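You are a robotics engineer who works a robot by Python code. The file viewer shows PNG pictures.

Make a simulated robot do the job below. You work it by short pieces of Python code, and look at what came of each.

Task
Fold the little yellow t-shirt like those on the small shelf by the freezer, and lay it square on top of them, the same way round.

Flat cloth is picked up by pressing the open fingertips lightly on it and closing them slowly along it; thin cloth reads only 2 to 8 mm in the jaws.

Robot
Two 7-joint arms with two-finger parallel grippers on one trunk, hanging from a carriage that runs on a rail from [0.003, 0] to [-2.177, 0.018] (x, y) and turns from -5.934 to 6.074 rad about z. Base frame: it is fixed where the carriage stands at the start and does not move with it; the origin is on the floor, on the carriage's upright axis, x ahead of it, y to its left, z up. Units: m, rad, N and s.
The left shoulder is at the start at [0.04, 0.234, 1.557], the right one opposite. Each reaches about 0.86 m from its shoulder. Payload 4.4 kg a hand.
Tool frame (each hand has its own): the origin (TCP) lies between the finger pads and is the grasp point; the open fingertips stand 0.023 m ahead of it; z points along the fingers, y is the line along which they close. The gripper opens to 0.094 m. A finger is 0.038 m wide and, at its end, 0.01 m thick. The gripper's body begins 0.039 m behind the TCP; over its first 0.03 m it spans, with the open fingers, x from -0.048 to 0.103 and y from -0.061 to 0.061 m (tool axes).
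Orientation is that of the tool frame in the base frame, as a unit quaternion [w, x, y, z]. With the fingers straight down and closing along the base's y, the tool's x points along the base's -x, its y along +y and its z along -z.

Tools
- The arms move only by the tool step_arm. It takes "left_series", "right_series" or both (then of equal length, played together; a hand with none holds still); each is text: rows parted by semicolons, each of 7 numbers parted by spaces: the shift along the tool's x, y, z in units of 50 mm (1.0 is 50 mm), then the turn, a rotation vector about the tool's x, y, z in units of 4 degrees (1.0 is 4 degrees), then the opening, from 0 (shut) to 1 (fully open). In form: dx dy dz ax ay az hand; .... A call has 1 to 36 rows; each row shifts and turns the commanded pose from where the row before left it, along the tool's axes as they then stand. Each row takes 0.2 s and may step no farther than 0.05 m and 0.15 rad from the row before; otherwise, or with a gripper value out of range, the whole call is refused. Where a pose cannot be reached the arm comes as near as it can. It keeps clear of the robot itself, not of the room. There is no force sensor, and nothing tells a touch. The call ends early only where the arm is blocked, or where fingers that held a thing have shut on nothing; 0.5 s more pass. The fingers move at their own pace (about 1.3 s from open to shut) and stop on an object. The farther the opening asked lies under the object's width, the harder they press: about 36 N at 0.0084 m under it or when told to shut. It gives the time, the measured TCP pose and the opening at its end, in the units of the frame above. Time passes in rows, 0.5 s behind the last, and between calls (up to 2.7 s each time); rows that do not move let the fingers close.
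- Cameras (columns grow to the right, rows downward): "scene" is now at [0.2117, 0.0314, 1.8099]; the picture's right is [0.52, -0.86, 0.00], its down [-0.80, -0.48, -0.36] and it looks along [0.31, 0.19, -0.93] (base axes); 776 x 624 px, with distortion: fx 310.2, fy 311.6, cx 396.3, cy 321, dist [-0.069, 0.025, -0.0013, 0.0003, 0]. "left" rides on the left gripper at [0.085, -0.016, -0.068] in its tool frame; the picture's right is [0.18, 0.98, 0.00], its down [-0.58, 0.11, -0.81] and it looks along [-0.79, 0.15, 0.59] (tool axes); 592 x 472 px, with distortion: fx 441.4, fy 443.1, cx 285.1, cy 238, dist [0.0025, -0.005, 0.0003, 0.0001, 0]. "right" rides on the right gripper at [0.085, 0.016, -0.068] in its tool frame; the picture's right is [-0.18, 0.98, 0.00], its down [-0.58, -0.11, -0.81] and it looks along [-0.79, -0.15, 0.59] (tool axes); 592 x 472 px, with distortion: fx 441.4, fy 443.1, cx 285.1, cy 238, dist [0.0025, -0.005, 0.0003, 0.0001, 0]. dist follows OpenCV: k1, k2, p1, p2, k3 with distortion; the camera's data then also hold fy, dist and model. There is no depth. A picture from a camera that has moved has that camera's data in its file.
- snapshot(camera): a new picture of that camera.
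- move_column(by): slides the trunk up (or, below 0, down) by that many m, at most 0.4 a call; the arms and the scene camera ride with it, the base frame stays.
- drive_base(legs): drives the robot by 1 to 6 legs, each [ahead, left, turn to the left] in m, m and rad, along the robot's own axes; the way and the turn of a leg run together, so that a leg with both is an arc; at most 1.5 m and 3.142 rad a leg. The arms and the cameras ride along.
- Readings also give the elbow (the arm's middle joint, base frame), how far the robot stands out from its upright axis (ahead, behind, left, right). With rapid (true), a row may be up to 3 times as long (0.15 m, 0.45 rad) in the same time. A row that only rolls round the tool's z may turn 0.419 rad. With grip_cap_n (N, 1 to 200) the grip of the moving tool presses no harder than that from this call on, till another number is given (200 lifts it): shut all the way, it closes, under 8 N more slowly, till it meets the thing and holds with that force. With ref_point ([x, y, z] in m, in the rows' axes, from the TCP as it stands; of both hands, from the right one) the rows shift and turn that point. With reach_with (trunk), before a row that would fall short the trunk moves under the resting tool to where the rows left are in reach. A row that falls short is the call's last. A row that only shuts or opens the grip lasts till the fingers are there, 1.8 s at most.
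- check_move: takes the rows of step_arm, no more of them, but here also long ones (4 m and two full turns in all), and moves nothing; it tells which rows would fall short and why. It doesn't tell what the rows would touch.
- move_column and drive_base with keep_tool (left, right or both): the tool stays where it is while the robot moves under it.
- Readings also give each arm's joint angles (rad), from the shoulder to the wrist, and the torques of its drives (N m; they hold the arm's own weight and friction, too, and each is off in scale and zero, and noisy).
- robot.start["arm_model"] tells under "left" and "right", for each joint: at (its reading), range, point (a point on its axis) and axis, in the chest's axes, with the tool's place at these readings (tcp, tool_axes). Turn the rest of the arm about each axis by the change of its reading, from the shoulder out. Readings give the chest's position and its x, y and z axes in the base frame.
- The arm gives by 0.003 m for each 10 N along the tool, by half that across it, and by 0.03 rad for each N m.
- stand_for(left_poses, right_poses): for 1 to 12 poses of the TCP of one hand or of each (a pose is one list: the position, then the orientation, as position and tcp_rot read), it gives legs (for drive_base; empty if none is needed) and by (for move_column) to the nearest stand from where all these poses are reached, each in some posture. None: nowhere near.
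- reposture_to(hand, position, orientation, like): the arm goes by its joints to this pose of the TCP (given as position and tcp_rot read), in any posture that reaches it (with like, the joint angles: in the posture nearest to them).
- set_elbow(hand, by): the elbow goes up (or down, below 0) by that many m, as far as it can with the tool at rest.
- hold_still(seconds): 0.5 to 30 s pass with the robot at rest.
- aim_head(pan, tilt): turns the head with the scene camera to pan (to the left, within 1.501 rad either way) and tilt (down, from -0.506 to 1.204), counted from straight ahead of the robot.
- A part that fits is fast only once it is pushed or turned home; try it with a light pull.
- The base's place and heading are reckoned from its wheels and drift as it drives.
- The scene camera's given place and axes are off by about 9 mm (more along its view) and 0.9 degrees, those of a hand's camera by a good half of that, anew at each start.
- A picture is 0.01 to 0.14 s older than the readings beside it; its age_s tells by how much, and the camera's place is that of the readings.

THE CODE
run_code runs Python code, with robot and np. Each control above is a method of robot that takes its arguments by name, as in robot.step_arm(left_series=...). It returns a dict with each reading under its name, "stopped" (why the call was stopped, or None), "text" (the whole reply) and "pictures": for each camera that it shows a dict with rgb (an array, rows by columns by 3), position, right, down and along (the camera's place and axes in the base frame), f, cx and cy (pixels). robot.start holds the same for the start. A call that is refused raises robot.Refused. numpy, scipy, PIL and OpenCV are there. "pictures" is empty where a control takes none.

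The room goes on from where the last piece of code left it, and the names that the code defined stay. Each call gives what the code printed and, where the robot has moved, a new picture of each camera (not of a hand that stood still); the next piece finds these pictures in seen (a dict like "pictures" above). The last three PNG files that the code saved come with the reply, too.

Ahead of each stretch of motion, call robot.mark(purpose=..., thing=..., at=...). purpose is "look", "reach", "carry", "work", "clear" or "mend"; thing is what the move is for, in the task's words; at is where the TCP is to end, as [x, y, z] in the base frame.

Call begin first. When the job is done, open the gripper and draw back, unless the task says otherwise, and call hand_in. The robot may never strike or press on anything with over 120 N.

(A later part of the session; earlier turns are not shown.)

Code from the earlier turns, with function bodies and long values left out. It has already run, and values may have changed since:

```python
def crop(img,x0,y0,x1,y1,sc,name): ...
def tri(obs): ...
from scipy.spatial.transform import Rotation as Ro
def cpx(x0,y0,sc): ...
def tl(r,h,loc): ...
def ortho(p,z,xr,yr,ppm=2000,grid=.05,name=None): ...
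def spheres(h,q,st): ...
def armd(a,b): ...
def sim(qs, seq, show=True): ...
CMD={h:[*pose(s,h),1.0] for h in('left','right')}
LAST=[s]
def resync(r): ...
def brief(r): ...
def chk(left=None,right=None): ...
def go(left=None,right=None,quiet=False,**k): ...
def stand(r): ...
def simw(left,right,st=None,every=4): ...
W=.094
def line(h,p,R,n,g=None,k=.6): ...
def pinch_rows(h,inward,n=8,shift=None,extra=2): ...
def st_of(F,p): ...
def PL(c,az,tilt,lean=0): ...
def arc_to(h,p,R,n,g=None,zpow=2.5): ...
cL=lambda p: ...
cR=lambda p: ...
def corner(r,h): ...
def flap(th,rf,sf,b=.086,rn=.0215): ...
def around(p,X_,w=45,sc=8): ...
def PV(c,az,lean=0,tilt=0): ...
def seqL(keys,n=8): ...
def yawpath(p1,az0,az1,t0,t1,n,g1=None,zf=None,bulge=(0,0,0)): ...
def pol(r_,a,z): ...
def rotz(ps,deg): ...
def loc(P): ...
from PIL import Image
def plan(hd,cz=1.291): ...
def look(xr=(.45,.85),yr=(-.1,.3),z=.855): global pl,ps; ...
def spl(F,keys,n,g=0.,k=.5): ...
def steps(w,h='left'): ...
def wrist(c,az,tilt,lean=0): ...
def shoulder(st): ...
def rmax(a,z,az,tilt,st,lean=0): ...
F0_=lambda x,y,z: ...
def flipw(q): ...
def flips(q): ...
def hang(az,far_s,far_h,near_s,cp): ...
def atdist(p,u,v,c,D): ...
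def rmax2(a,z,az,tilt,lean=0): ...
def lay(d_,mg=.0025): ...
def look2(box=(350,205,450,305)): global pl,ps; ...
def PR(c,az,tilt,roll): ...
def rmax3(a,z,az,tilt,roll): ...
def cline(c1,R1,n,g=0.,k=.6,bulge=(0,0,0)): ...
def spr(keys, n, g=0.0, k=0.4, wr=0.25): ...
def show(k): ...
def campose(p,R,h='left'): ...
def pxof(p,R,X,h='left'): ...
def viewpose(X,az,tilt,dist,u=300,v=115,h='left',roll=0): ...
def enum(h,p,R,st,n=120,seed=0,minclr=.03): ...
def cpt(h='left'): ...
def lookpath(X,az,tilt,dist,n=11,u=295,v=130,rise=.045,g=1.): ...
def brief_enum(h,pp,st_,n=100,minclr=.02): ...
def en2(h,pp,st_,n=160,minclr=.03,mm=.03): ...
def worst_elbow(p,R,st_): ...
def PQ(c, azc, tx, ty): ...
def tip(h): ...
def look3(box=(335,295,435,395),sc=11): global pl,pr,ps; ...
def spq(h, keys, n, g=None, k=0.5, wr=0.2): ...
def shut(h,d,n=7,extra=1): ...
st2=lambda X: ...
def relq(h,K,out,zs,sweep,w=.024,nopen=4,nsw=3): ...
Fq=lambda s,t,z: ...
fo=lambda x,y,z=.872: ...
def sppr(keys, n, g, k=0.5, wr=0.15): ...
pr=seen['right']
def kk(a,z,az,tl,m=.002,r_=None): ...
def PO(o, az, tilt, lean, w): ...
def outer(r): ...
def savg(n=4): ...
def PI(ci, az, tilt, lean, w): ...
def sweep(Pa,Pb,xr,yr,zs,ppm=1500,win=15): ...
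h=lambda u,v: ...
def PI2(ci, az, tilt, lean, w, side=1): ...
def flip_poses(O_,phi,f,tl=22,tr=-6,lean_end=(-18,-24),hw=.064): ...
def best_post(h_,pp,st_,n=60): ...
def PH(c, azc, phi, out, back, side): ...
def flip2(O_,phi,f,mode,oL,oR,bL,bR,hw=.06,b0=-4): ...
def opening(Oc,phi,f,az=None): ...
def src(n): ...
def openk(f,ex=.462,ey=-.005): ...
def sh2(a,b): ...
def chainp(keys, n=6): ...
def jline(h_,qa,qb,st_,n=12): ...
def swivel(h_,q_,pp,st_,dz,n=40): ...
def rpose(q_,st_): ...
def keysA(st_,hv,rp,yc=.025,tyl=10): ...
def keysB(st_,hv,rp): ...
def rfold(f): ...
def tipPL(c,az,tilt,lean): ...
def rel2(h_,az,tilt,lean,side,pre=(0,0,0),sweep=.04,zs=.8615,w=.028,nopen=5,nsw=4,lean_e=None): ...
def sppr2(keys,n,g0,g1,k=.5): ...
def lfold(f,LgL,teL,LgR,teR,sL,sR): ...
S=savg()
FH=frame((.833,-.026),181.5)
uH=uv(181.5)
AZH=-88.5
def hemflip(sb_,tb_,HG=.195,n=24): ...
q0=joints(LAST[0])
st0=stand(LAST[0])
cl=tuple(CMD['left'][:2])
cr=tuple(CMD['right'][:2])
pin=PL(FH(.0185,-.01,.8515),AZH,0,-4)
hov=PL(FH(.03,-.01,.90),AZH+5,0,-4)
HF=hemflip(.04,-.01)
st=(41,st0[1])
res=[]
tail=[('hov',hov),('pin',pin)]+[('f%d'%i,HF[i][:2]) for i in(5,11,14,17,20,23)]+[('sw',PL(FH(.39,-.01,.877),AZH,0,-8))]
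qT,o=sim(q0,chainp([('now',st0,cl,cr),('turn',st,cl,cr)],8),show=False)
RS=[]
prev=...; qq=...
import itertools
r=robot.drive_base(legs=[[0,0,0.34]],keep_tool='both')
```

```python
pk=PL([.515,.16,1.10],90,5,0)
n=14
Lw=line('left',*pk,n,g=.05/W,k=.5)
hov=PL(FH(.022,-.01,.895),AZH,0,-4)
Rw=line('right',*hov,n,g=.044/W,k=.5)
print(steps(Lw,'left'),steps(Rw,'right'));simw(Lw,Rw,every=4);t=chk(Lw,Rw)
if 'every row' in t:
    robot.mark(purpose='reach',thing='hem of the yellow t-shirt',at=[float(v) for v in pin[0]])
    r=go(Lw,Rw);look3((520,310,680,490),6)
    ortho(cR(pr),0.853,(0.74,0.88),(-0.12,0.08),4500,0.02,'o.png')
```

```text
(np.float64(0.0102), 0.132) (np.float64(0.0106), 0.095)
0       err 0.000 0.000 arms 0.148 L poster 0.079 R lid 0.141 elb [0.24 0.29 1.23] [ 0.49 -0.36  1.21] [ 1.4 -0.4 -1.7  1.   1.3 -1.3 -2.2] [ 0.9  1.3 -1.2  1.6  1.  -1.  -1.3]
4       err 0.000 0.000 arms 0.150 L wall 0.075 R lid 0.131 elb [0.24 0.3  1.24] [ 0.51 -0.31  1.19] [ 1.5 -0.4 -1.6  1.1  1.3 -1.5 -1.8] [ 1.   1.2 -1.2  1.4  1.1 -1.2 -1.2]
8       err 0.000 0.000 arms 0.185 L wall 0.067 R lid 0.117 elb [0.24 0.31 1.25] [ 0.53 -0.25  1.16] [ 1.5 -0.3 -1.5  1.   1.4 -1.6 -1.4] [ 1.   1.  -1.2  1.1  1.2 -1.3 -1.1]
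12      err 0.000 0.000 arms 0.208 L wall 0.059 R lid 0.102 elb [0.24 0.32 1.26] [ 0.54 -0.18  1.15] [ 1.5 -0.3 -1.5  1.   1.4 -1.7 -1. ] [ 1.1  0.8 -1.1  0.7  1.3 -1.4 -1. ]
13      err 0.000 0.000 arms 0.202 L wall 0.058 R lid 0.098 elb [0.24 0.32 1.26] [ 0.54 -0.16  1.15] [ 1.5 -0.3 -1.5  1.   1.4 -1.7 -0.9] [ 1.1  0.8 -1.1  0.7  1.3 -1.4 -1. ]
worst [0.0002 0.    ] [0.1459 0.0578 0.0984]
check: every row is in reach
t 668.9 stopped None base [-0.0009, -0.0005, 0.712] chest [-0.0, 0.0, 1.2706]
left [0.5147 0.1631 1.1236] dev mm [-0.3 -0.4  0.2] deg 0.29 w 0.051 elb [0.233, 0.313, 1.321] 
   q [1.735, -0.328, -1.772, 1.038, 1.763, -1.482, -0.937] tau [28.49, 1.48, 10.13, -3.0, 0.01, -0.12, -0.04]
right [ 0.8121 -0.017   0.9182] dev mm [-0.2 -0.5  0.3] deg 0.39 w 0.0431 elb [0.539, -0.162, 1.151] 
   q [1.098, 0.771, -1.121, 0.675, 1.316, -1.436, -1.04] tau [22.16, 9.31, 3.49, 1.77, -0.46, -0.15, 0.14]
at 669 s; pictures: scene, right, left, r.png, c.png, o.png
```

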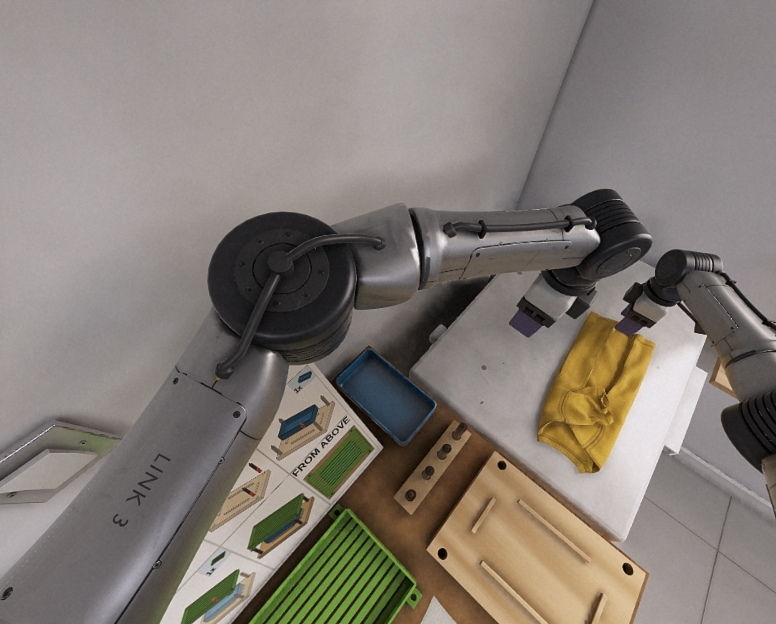

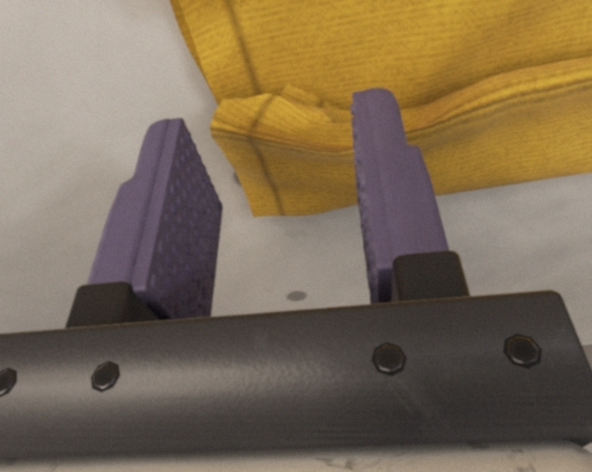

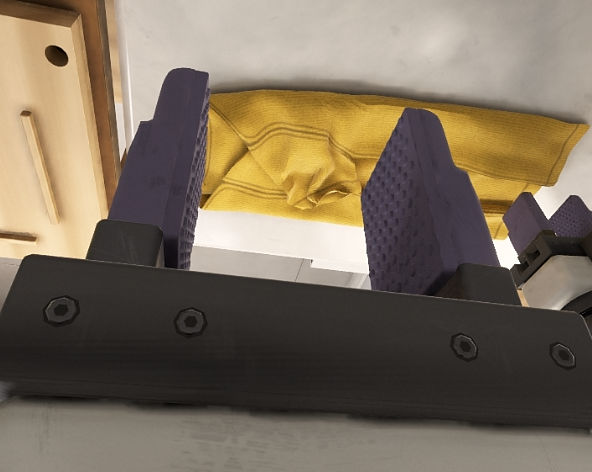

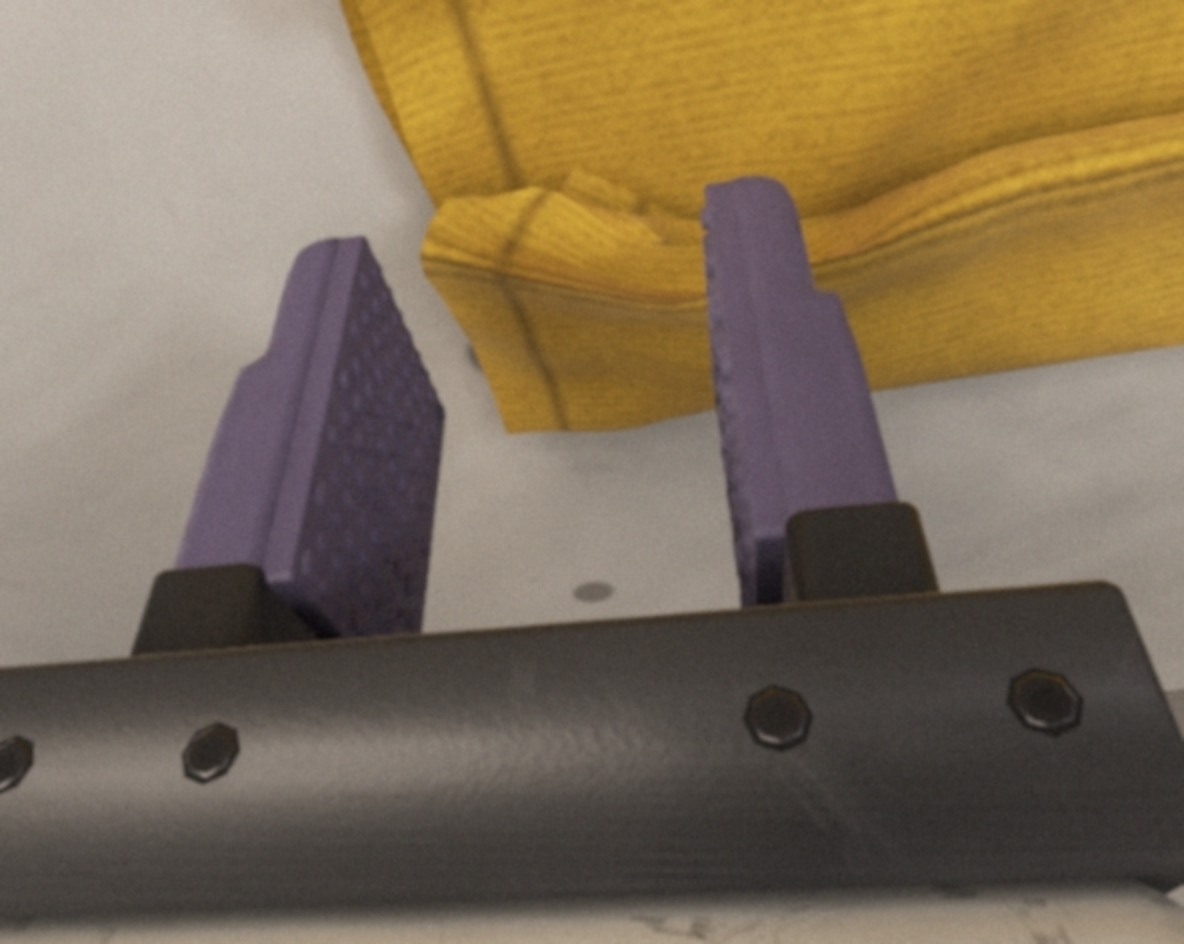

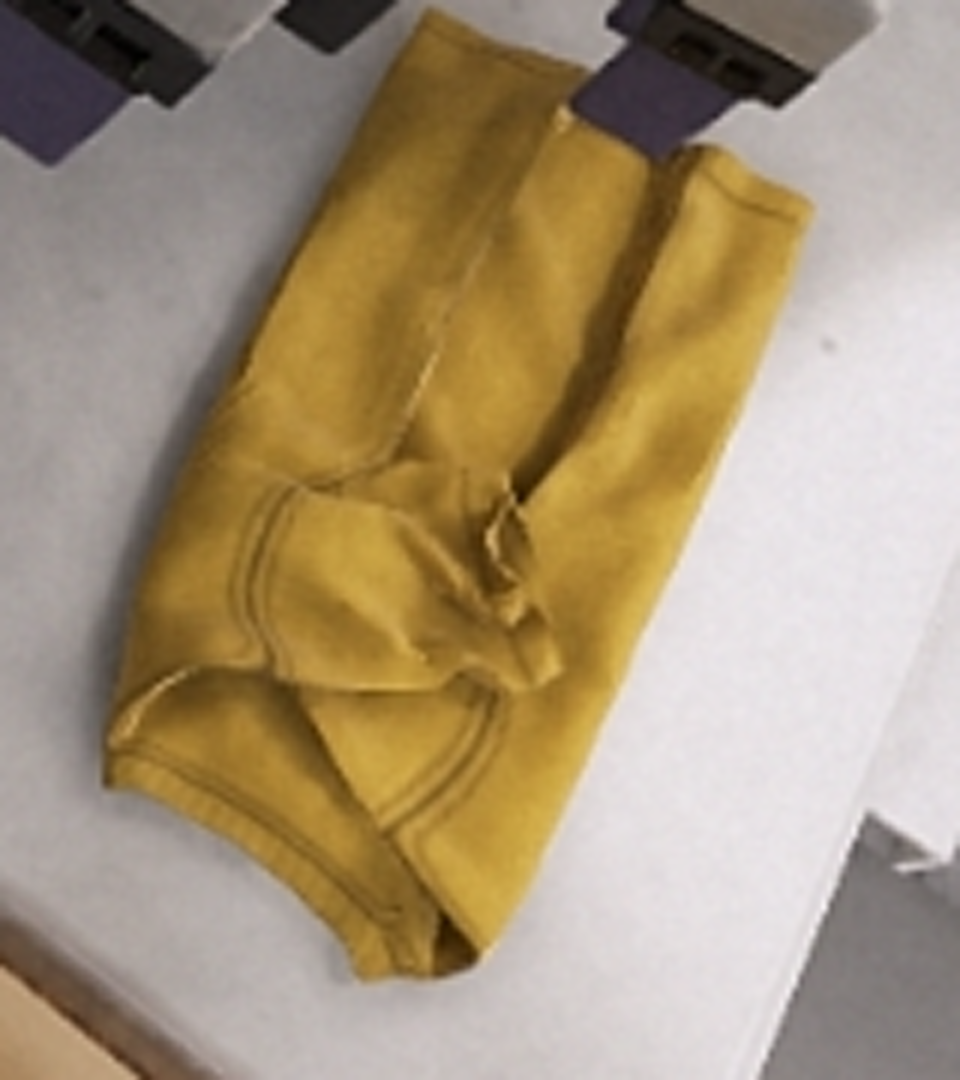

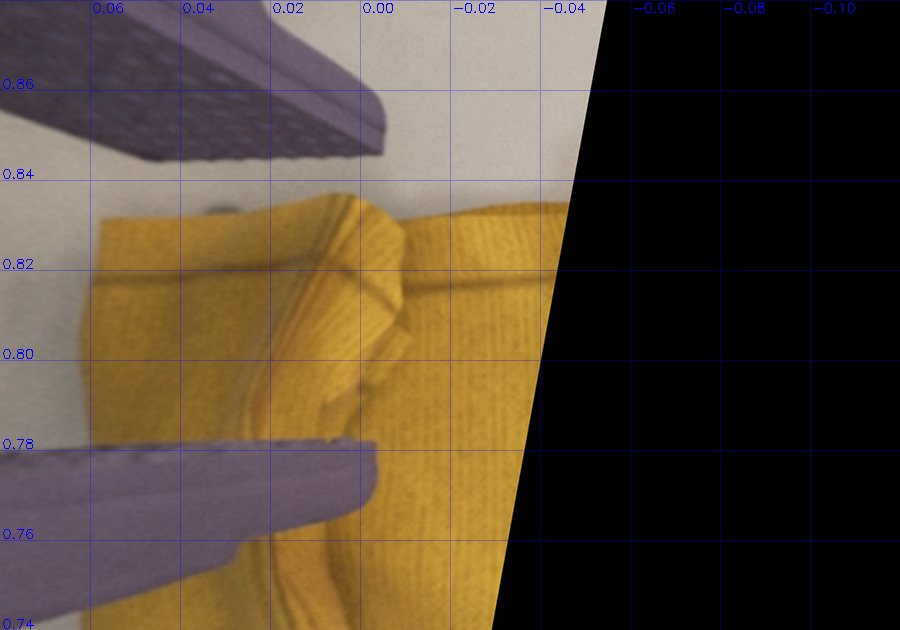

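```python
pls=[robot.snapshot(camera='left')['pictures']['left'] for _ in range(4)]
Lc_=dict(cL(pls[0]));Lc_['rgb']=np.mean([p['rgb'].astype(float) for p in pls],0).astype(np.uint8)
crop(Lc_['rgb'],200,80,400,240,6,'a.png')
S2=savg(6);crop(S2['rgb'],545,370,635,460,11,'c.png')
crop(S['rgb'],460,325,550,415,11,'b.png')
```

```text
at 669 s; pictures: a.png, c.png, b.png
```

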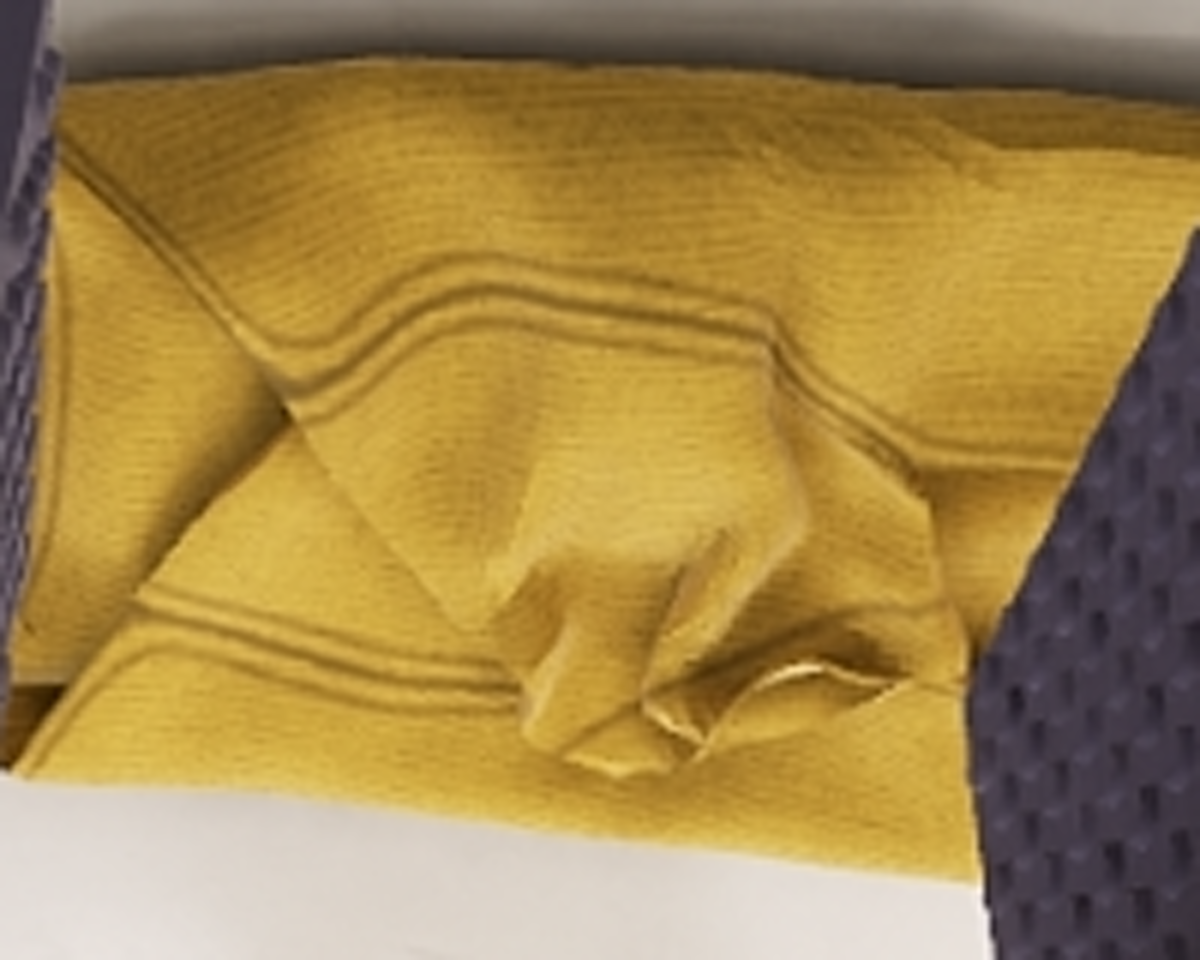

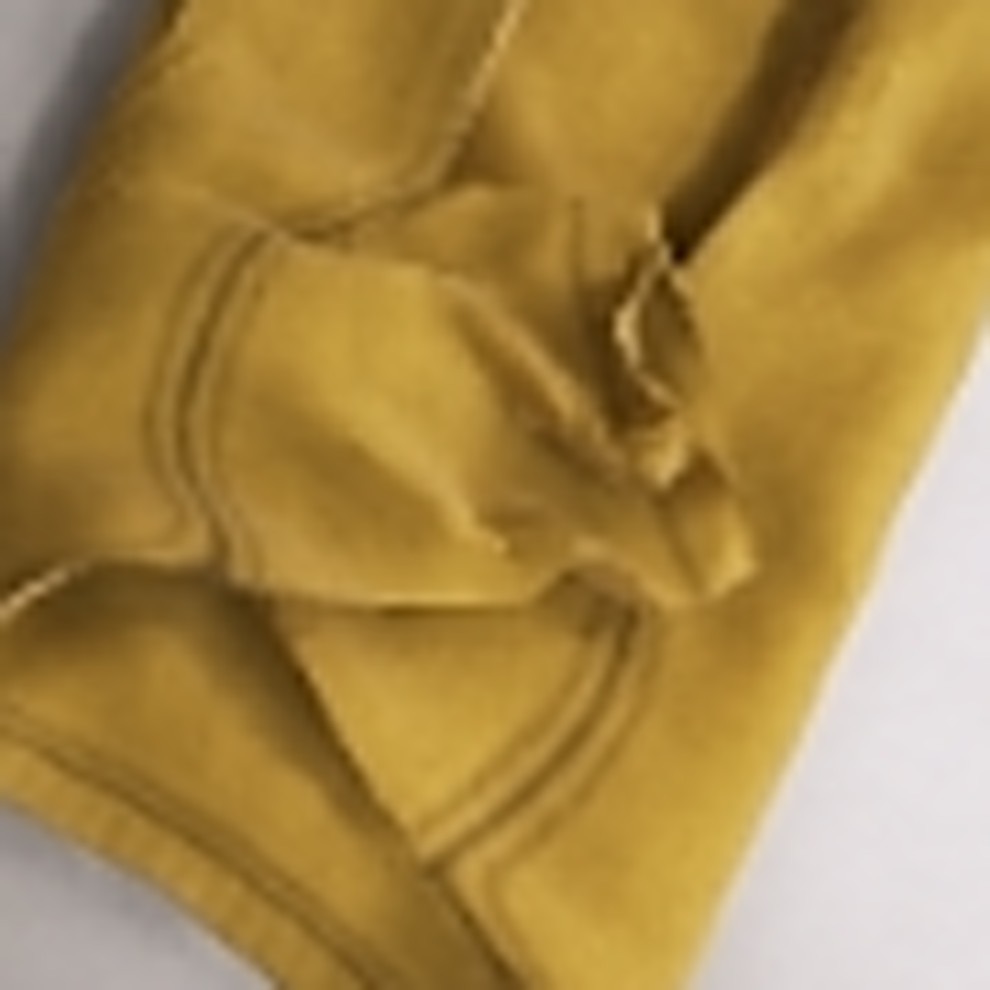

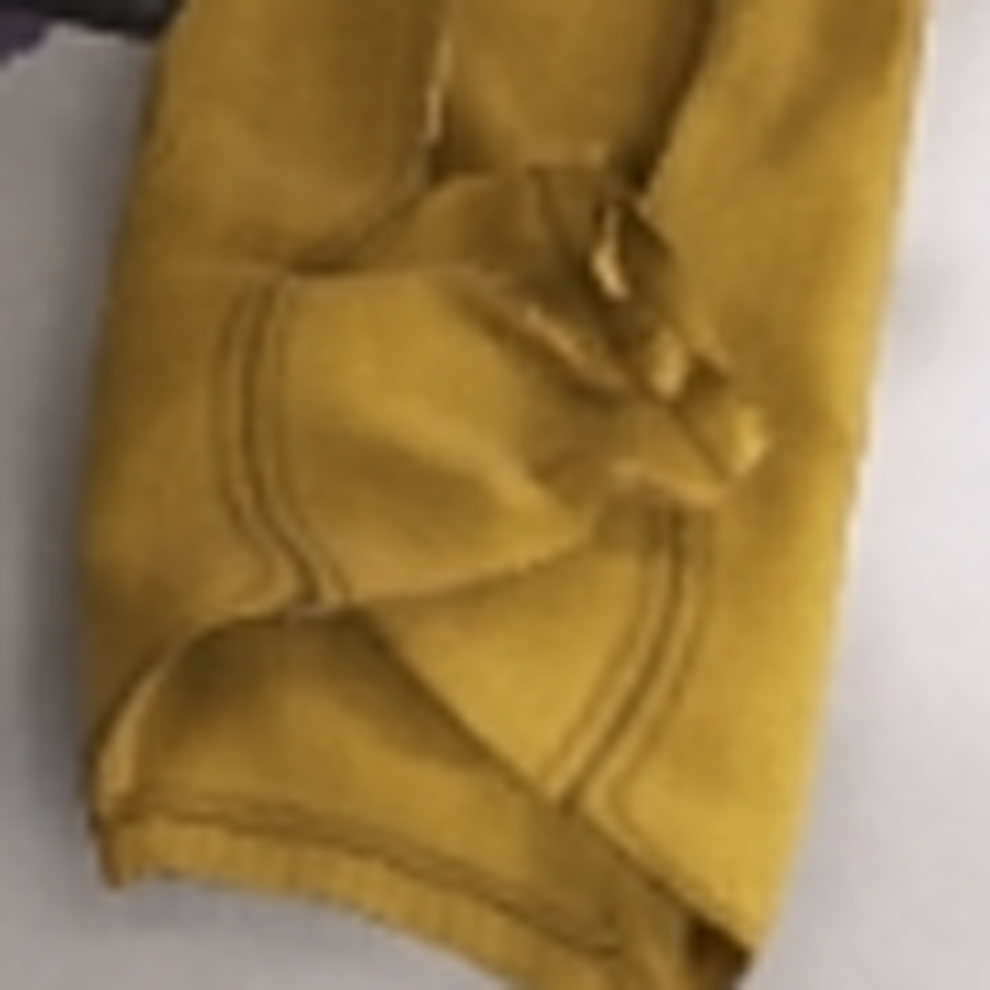

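```python
ca=cpx(200,80,6);cc=cpx(545,370,11);cb_=cpx(460,325,11)
for n,a,c,b in(('armhole top L',(300,400),(222,572),(320,597)),('armhole kink',(770,335),(255,232),(275,278)),('armhole top R',(135,608),(425,862),(565,803)),('cuff lip',(812,665),(622,330),(603,262)),('ridge',(490,590),(495,540),(540,490)),('cuff corner',(620,772),(748,572),(752,440)),('armpit',(915,468),(425,185),(425,165))):
    X_,e=tri([(Lc_,*ca(*a)),(S2,*cc(*c))]);X2_,e2=tri([(Lc_,*ca(*a)),(S,*cb_(*b))]);print(n,X_.round(4),np.round(e,4),X2_.round(4),np.round(e2,4))
print(Lc_['position'],S2['position'])
```

```text
armhole top L [ 0.5155 -0.0115  0.873 ] [0.0007 0.0007] [ 0.5162 -0.012   0.8736] [0.0002 0.0002]
armhole kink [0.5837 0.0122 0.8702] [0.0015 0.0015] [0.5841 0.0119 0.871 ] [0.0006 0.0006]
armhole top R [ 0.4946 -0.0664  0.8651] [0.0001 0.0001] [ 0.4952 -0.0684  0.8636] [0.0006 0.0006]
cuff lip [ 0.6095 -0.0522  0.872 ] [0.0001 0.0001] [ 0.6098 -0.0519  0.8727] [0.0007 0.0007]
ridge [ 0.5539 -0.0489  0.8701] [0.0018 0.0018] [ 0.5542 -0.049   0.8699] [0.002 0.002]
cuff corner [ 0.5859 -0.0937  0.8617] [0.0005 0.0005] [ 0.5851 -0.0906  0.8647] [0.0004 0.0004]
armpit [ 0.6145 -0.0099  0.8692] [0.0003 0.0003] [ 0.6171 -0.0107  0.8717] [0.0032 0.0032]
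[0.4961 0.2415 1.205 ] [0.1846 0.1554 1.5247]
at 669 s; pictures: none, as the robot has not moved
```

```python
Rw=line('right',*PL(FH(.0170,-.012,.8515),AZH,0,-4),6,g=.046/W)
r=go(None,Rw)
s=robot.snapshot(camera='right'); Image.fromarray(s['pictures']['right']['rgb']).resize((1184,944)).save('r0.png')
r=go(None,pinch_rows('right',uH,n=8))
cb=tl(r,'right',[0,0,.023]);sb_,tb_=st_of(FH,cb);print(cb,sb_,tb_)
look3((560,290,680,400),8)
```

```text
t 670.5 stopped None base [-0.0009, -0.0005, 0.71] chest [0.0003, -0.0001, 1.2707]
left [0.515  0.1628 1.1235] dev mm [ 0.  -0.7  0.1] deg 0.29 w 0.051 elb [0.233, 0.313, 1.321] 
   q [1.735, -0.328, -1.772, 1.038, 1.763, -1.482, -0.937] tau [27.98, 2.02, 9.84, -2.74, -0.03, -0.06, -0.04]
right [ 0.8181 -0.0147  0.8774] dev mm [ 0.8 -0.3  3. ] deg 0.45 w 0.0462 elb [0.5329, -0.108, 1.14] 
   q [1.107, 0.621, -1.107, 0.354, 1.306, -1.351, -1.204] tau [20.0, 7.69, 0.58, 0.75, -0.64, 0.06, 0.2]
t 673.0 stopped None base [-0.0009, -0.0005, 0.712] chest [0.0009, 0.0001, 1.2706]
left [0.5157 0.163  1.124 ] dev mm [ 0.7 -0.5  0.6] deg 0.43 w 0.051 elb [0.233, 0.313, 1.321] 
   q [1.735, -0.328, -1.772, 1.038, 1.765, -1.484, -0.937] tau [28.6, 1.67, 9.93, -2.73, -0.05, -0.06, -0.03]
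right [ 0.7998 -0.0145  0.879 ] dev mm [3.  0.4 4.6] deg 0.17 w 0.0073 elb [0.532, -0.162, 1.131] 
   q [1.026, 0.752, -1.101, 0.675, 1.302, -1.374, -1.023] tau [17.27, 8.32, 1.66, 0.7, -0.39, -0.38, 0.19]
[ 0.7982 -0.0145  0.8561] 0.034448150891756874 -0.012387216387785484
at 673 s; pictures: scene, right, l.png, r.png, c.png
```

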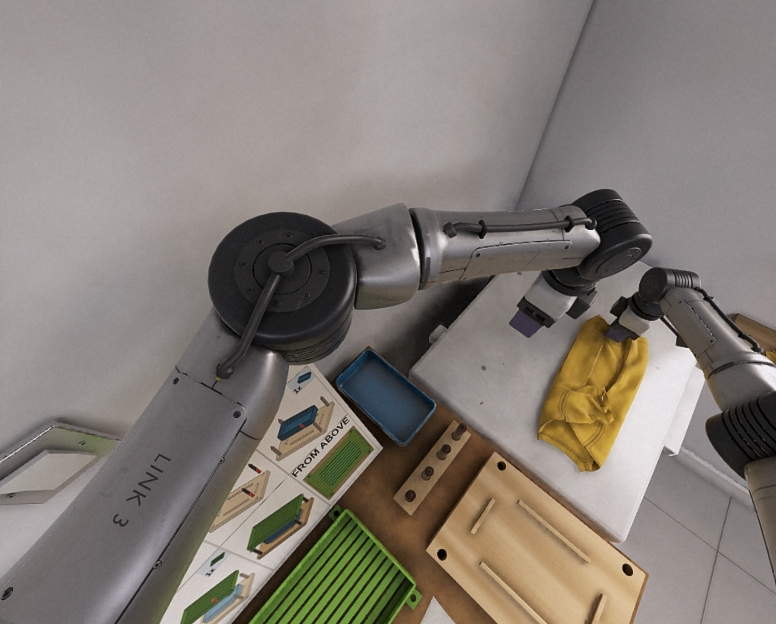

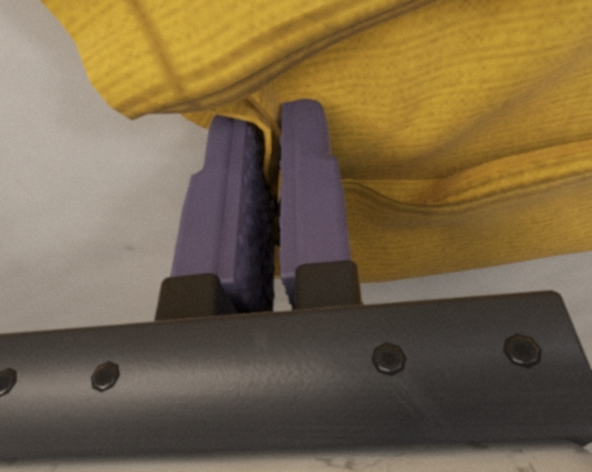

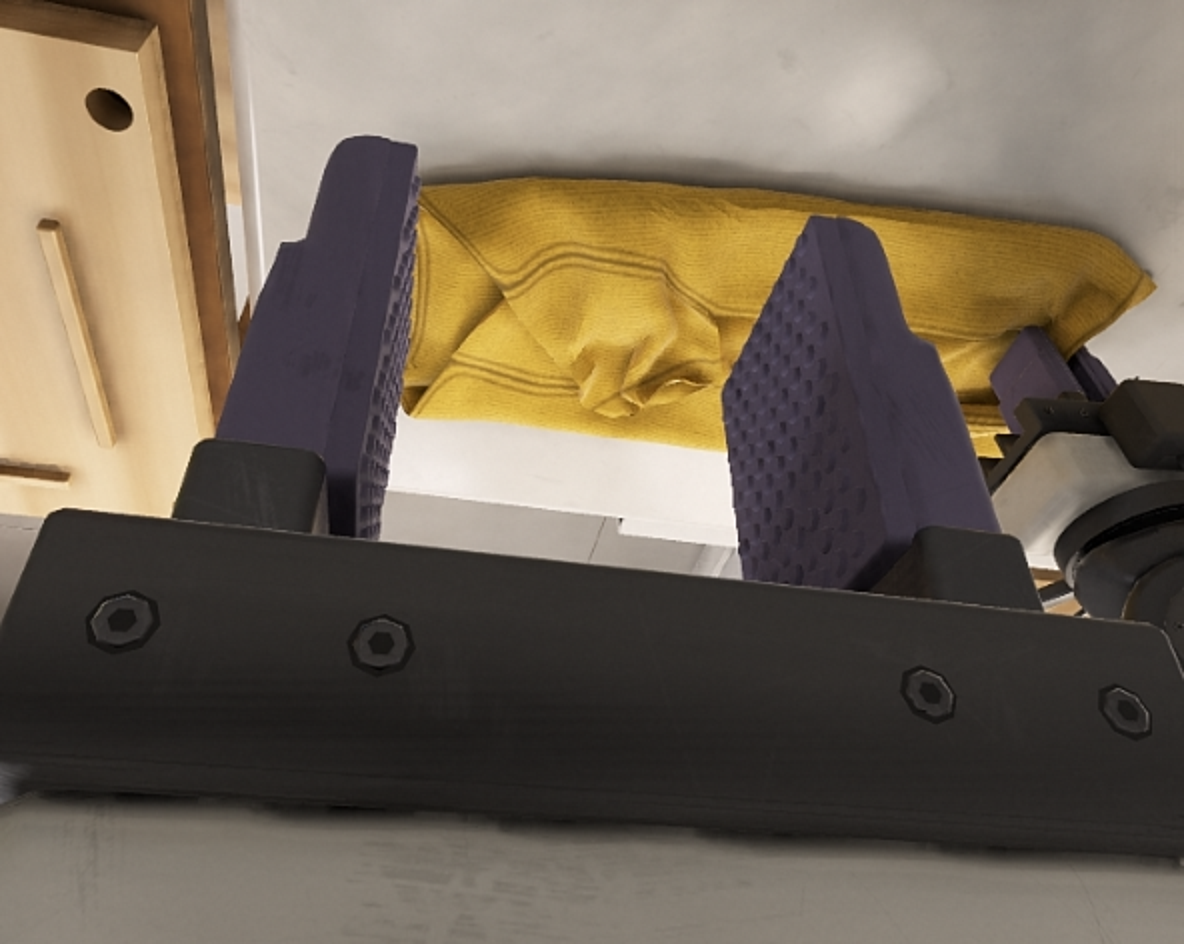

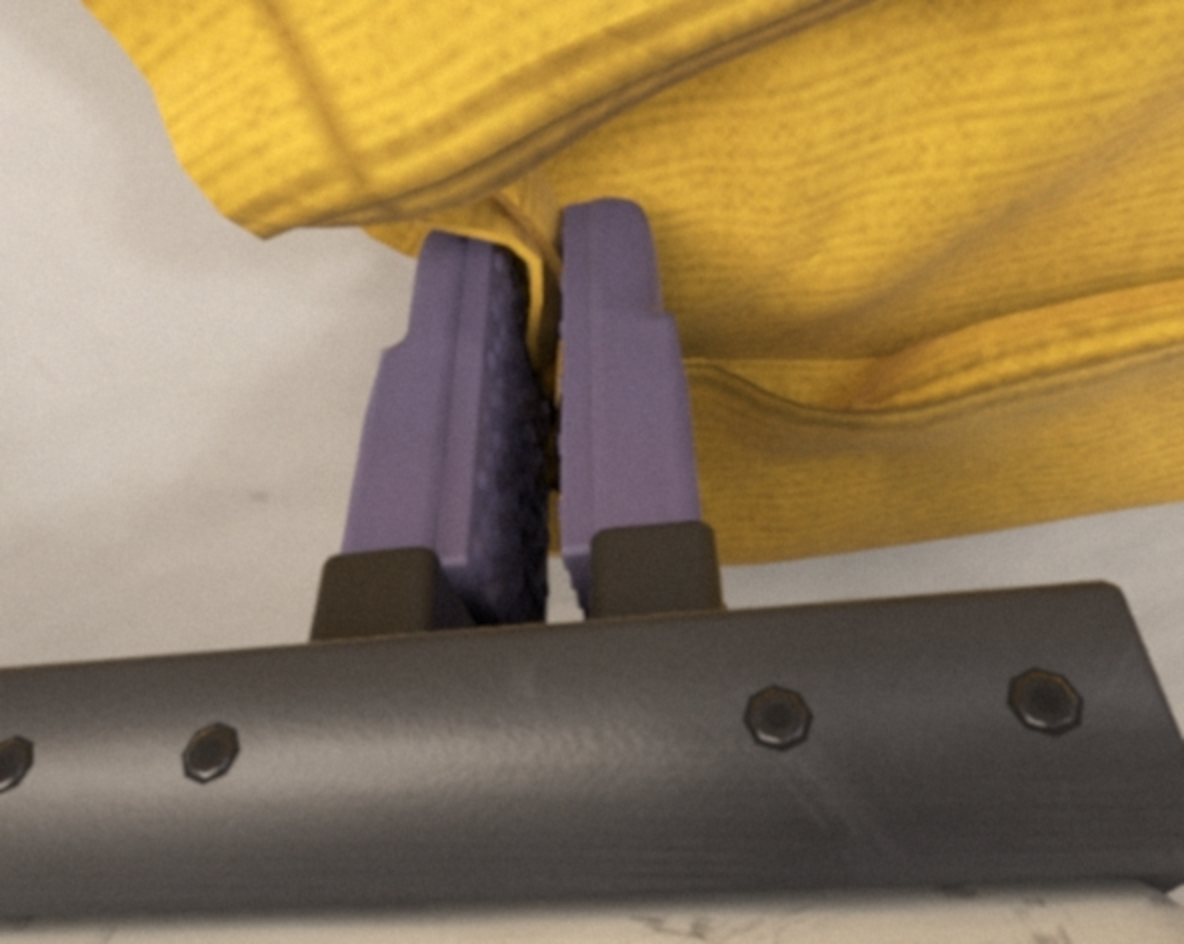

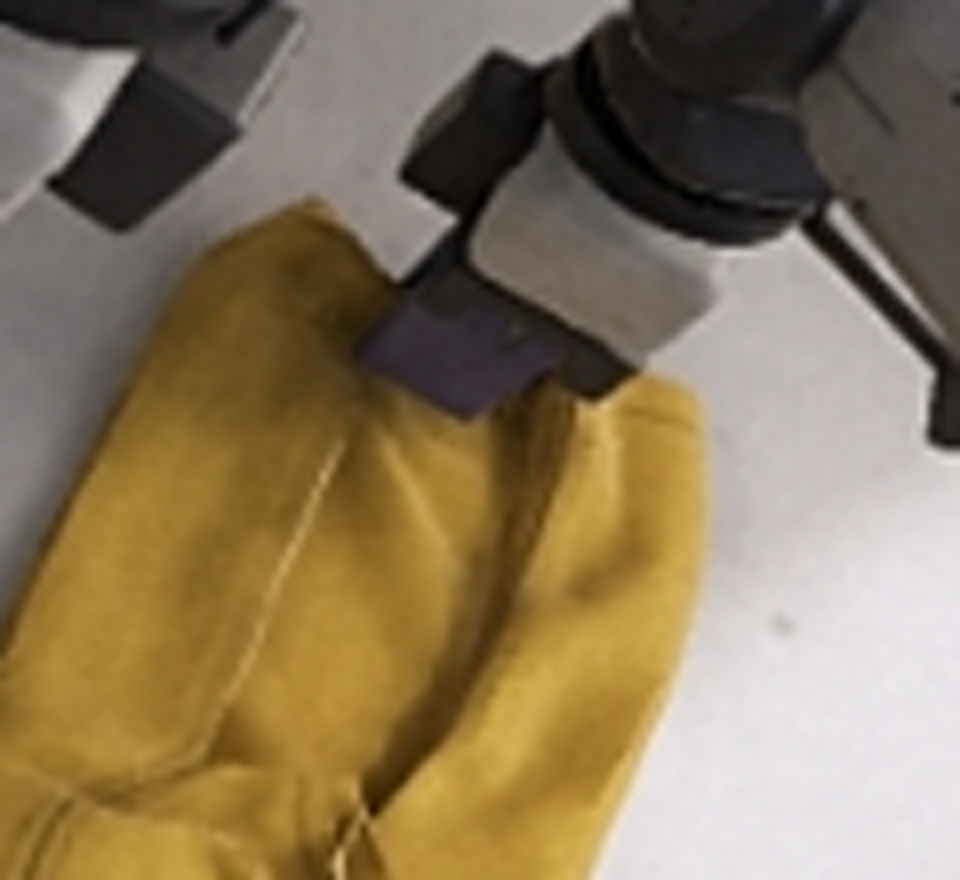

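```python
HF=hemflip(.038,-.012)
print(steps(HF,'right'));simw(None,HF,every=4);t=chk(None,HF)
if 'every row' in t:
    robot.mark(purpose="work",thing="yellow t-shirt (fold in half, hem to shoulders)",at=[float(v) for v in HF[-1][0]])
    r=go(None,HF[:6]);look3((540,280,700,440),6)
```

```text
(np.float64(0.0235), 0.034)
0       err 0.000 0.000 arms 0.217 L wall 0.062 R lid 0.071 elb [0.23 0.31 1.32] [ 0.53 -0.17  1.13] [ 1.7 -0.3 -1.8  1.   1.8 -1.5 -0.9] [ 1.   0.8 -1.1  0.8  1.3 -1.4 -1. ]
4       err 0.000 0.000 arms 0.192 L wall 0.062 R lid 0.133 elb [0.23 0.31 1.32] [ 0.53 -0.23  1.16] [ 1.7 -0.3 -1.8  1.   1.8 -1.5 -0.9] [ 1.   1.  -1.1  1.1  1.3 -1.5 -0.8]
8       err 0.000 0.000 arms 0.128 L wall 0.062 R lid 0.186 elb [0.23 0.31 1.32] [ 0.52 -0.29  1.18] [ 1.7 -0.3 -1.8  1.   1.8 -1.5 -0.9] [ 1.   1.1 -1.1  1.6  1.3 -1.5 -0.5]
12      err 0.000 0.000 arms 0.096 L wall 0.062 R lid 0.195 elb [0.23 0.31 1.32] [ 0.5  -0.34  1.2 ] [ 1.7 -0.3 -1.8  1.   1.8 -1.5 -0.9] [ 0.9  1.3 -1.1  2.   1.2 -1.5 -0.2]
16      err 0.000 0.000 arms 0.101 L wall 0.062 R table 0.140 elb [0.23 0.31 1.32] [ 0.49 -0.35  1.19] [ 1.7 -0.3 -1.8  1.   1.8 -1.5 -0.9] [ 0.8  1.3 -1.2  2.3  0.9 -1.5  0.1]
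20      err 0.000 0.000 arms 0.117 L wall 0.062 R table 0.073 elb [0.23 0.31 1.32] [ 0.49 -0.34  1.16] [ 1.7 -0.3 -1.8  1.   1.8 -1.5 -0.9] [ 0.7  1.2 -1.2  2.3  0.7 -1.5  0.3]
23      err 0.000 0.000 arms 0.132 L wall 0.062 R table 0.044 elb [0.23 0.31 1.32] [ 0.49 -0.33  1.14] [ 1.7 -0.3 -1.8  1.   1.8 -1.5 -0.9] [ 0.7  1.2 -1.3  2.3  0.6 -1.5  0.3]
worst [0. 0.] [0.0957 0.0619 0.044 ]
check: every row is in reach
t 674.7 stopped None base [-0.0009, -0.0005, 0.712] chest [0.0, 0.0001, 1.27]
left [0.5147 0.1631 1.1236] dev mm [-0.3 -0.4  0.2] deg 0.32 w 0.051 elb [0.233, 0.313, 1.321] 
   q [1.737, -0.328, -1.772, 1.038, 1.765, -1.484, -0.939] tau [28.48, 1.66, 9.83, -2.75, -0.05, -0.1, -0.06]
right [ 0.7553 -0.0162  0.9677] dev mm [-0.6 -0.2  0.6] deg 0.05 w 0.0064 elb [0.531, -0.249, 1.168] 
   q [1.035, 1.005, -1.11, 1.239, 1.321, -1.489, -0.705] tau [19.29, 10.77, 6.29, 1.43, -0.52, -0.08, 0.21]
at 675 s; pictures: scene, right, l.png, r.png, c.png
```

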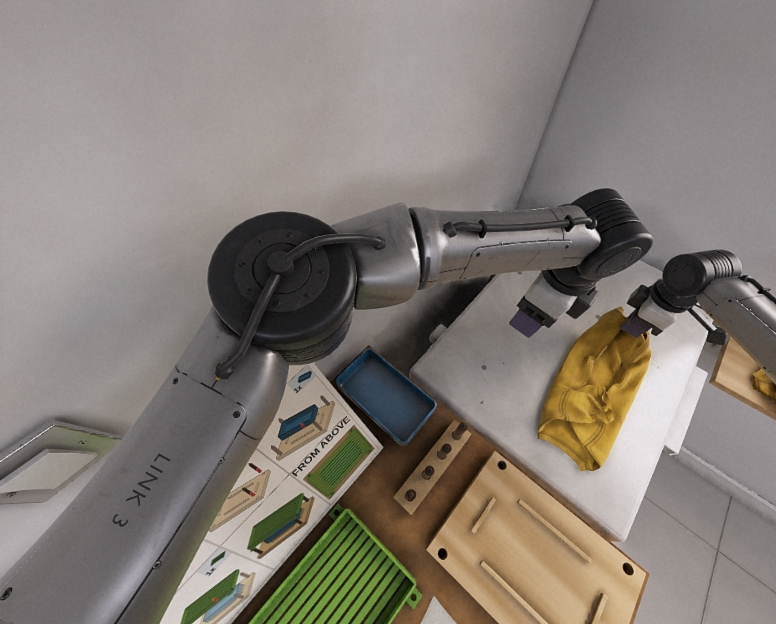

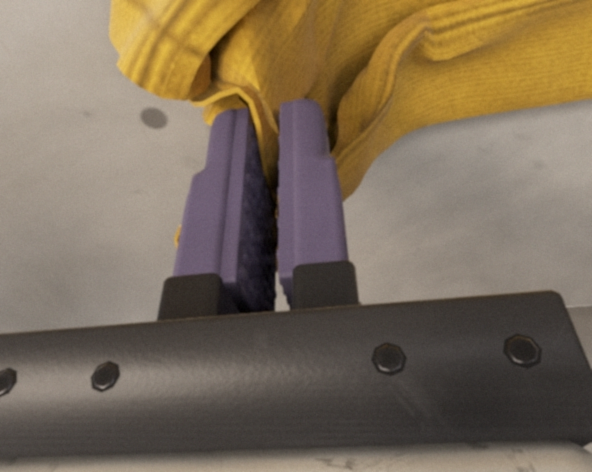

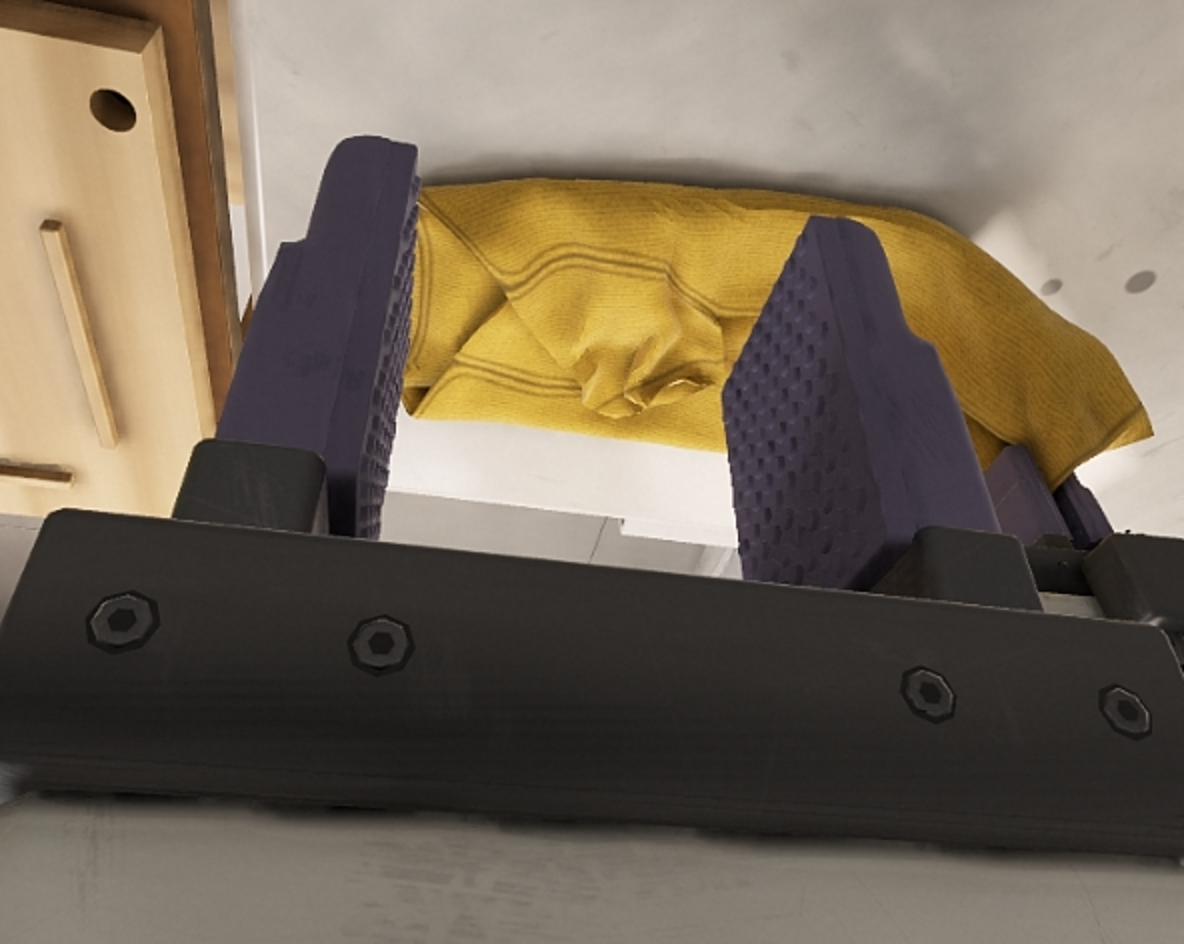

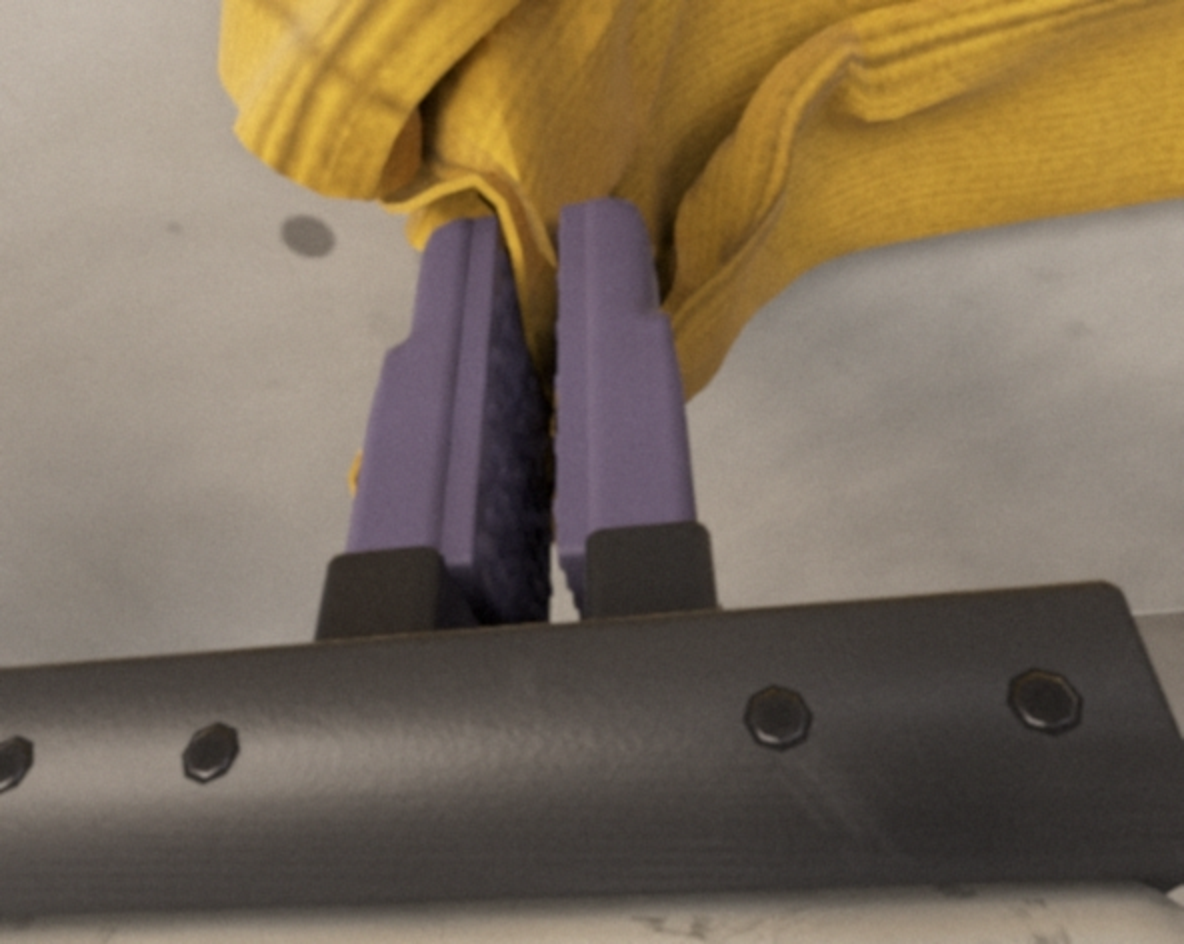

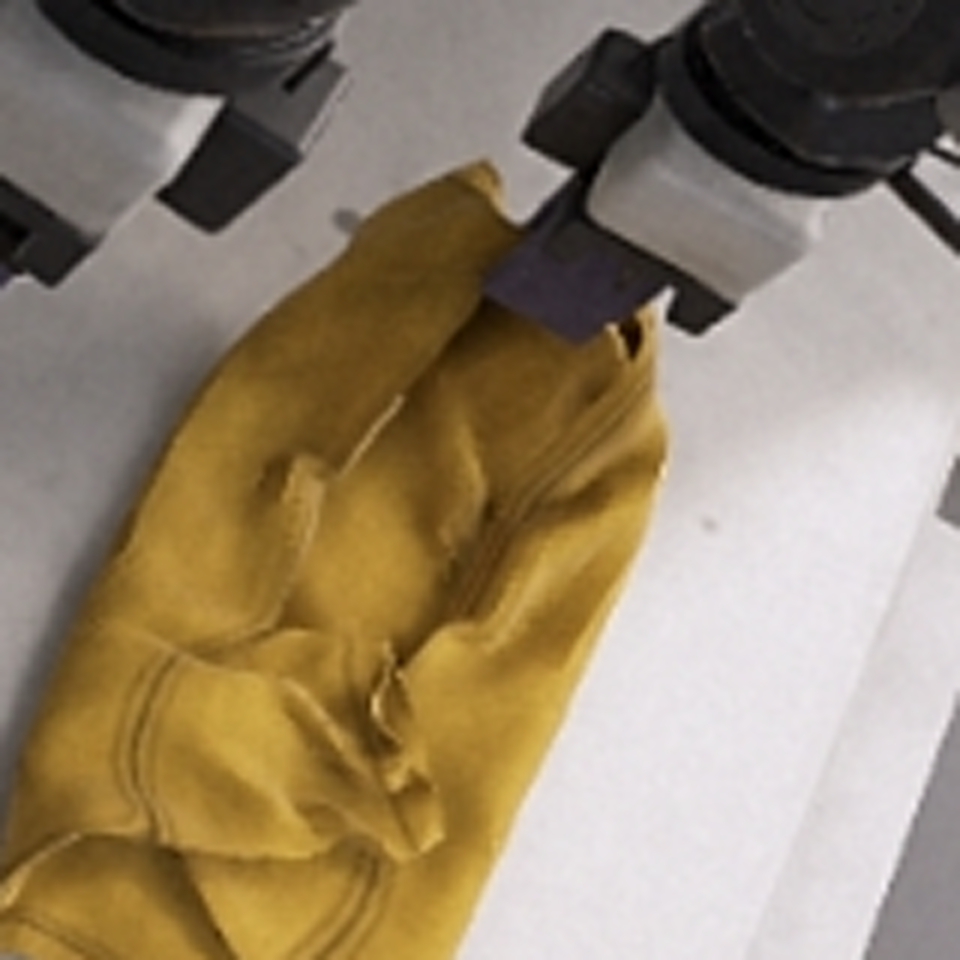

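```python
r=go(None,HF[6:17]);look3((500,320,680,500),5)
```

```text
t 677.7 stopped None base [-0.0009, -0.0005, 0.712] chest [0.0, 0.0001, 1.2702]
left [0.5147 0.163  1.1235] dev mm [-0.3 -0.5  0.1] deg 0.32 w 0.051 elb [0.233, 0.313, 1.321] 
   q [1.737, -0.328, -1.772, 1.038, 1.765, -1.484, -0.937] tau [28.4, 1.84, 9.57, -2.35, -0.04, 0.0, 0.0]
right [ 0.5346 -0.0221  0.9907] dev mm [ 0.3 -0.3  0.6] deg 0.30 w 0.0064 elb [0.495, -0.347, 1.1921] 
   q [0.862, 1.286, -1.197, 2.279, 0.923, -1.492, 0.122] tau [12.38, 11.51, 5.78, 2.26, -0.71, -0.17, 0.17]
at 678 s; pictures: scene, right, l.png, r.png, c.png
```

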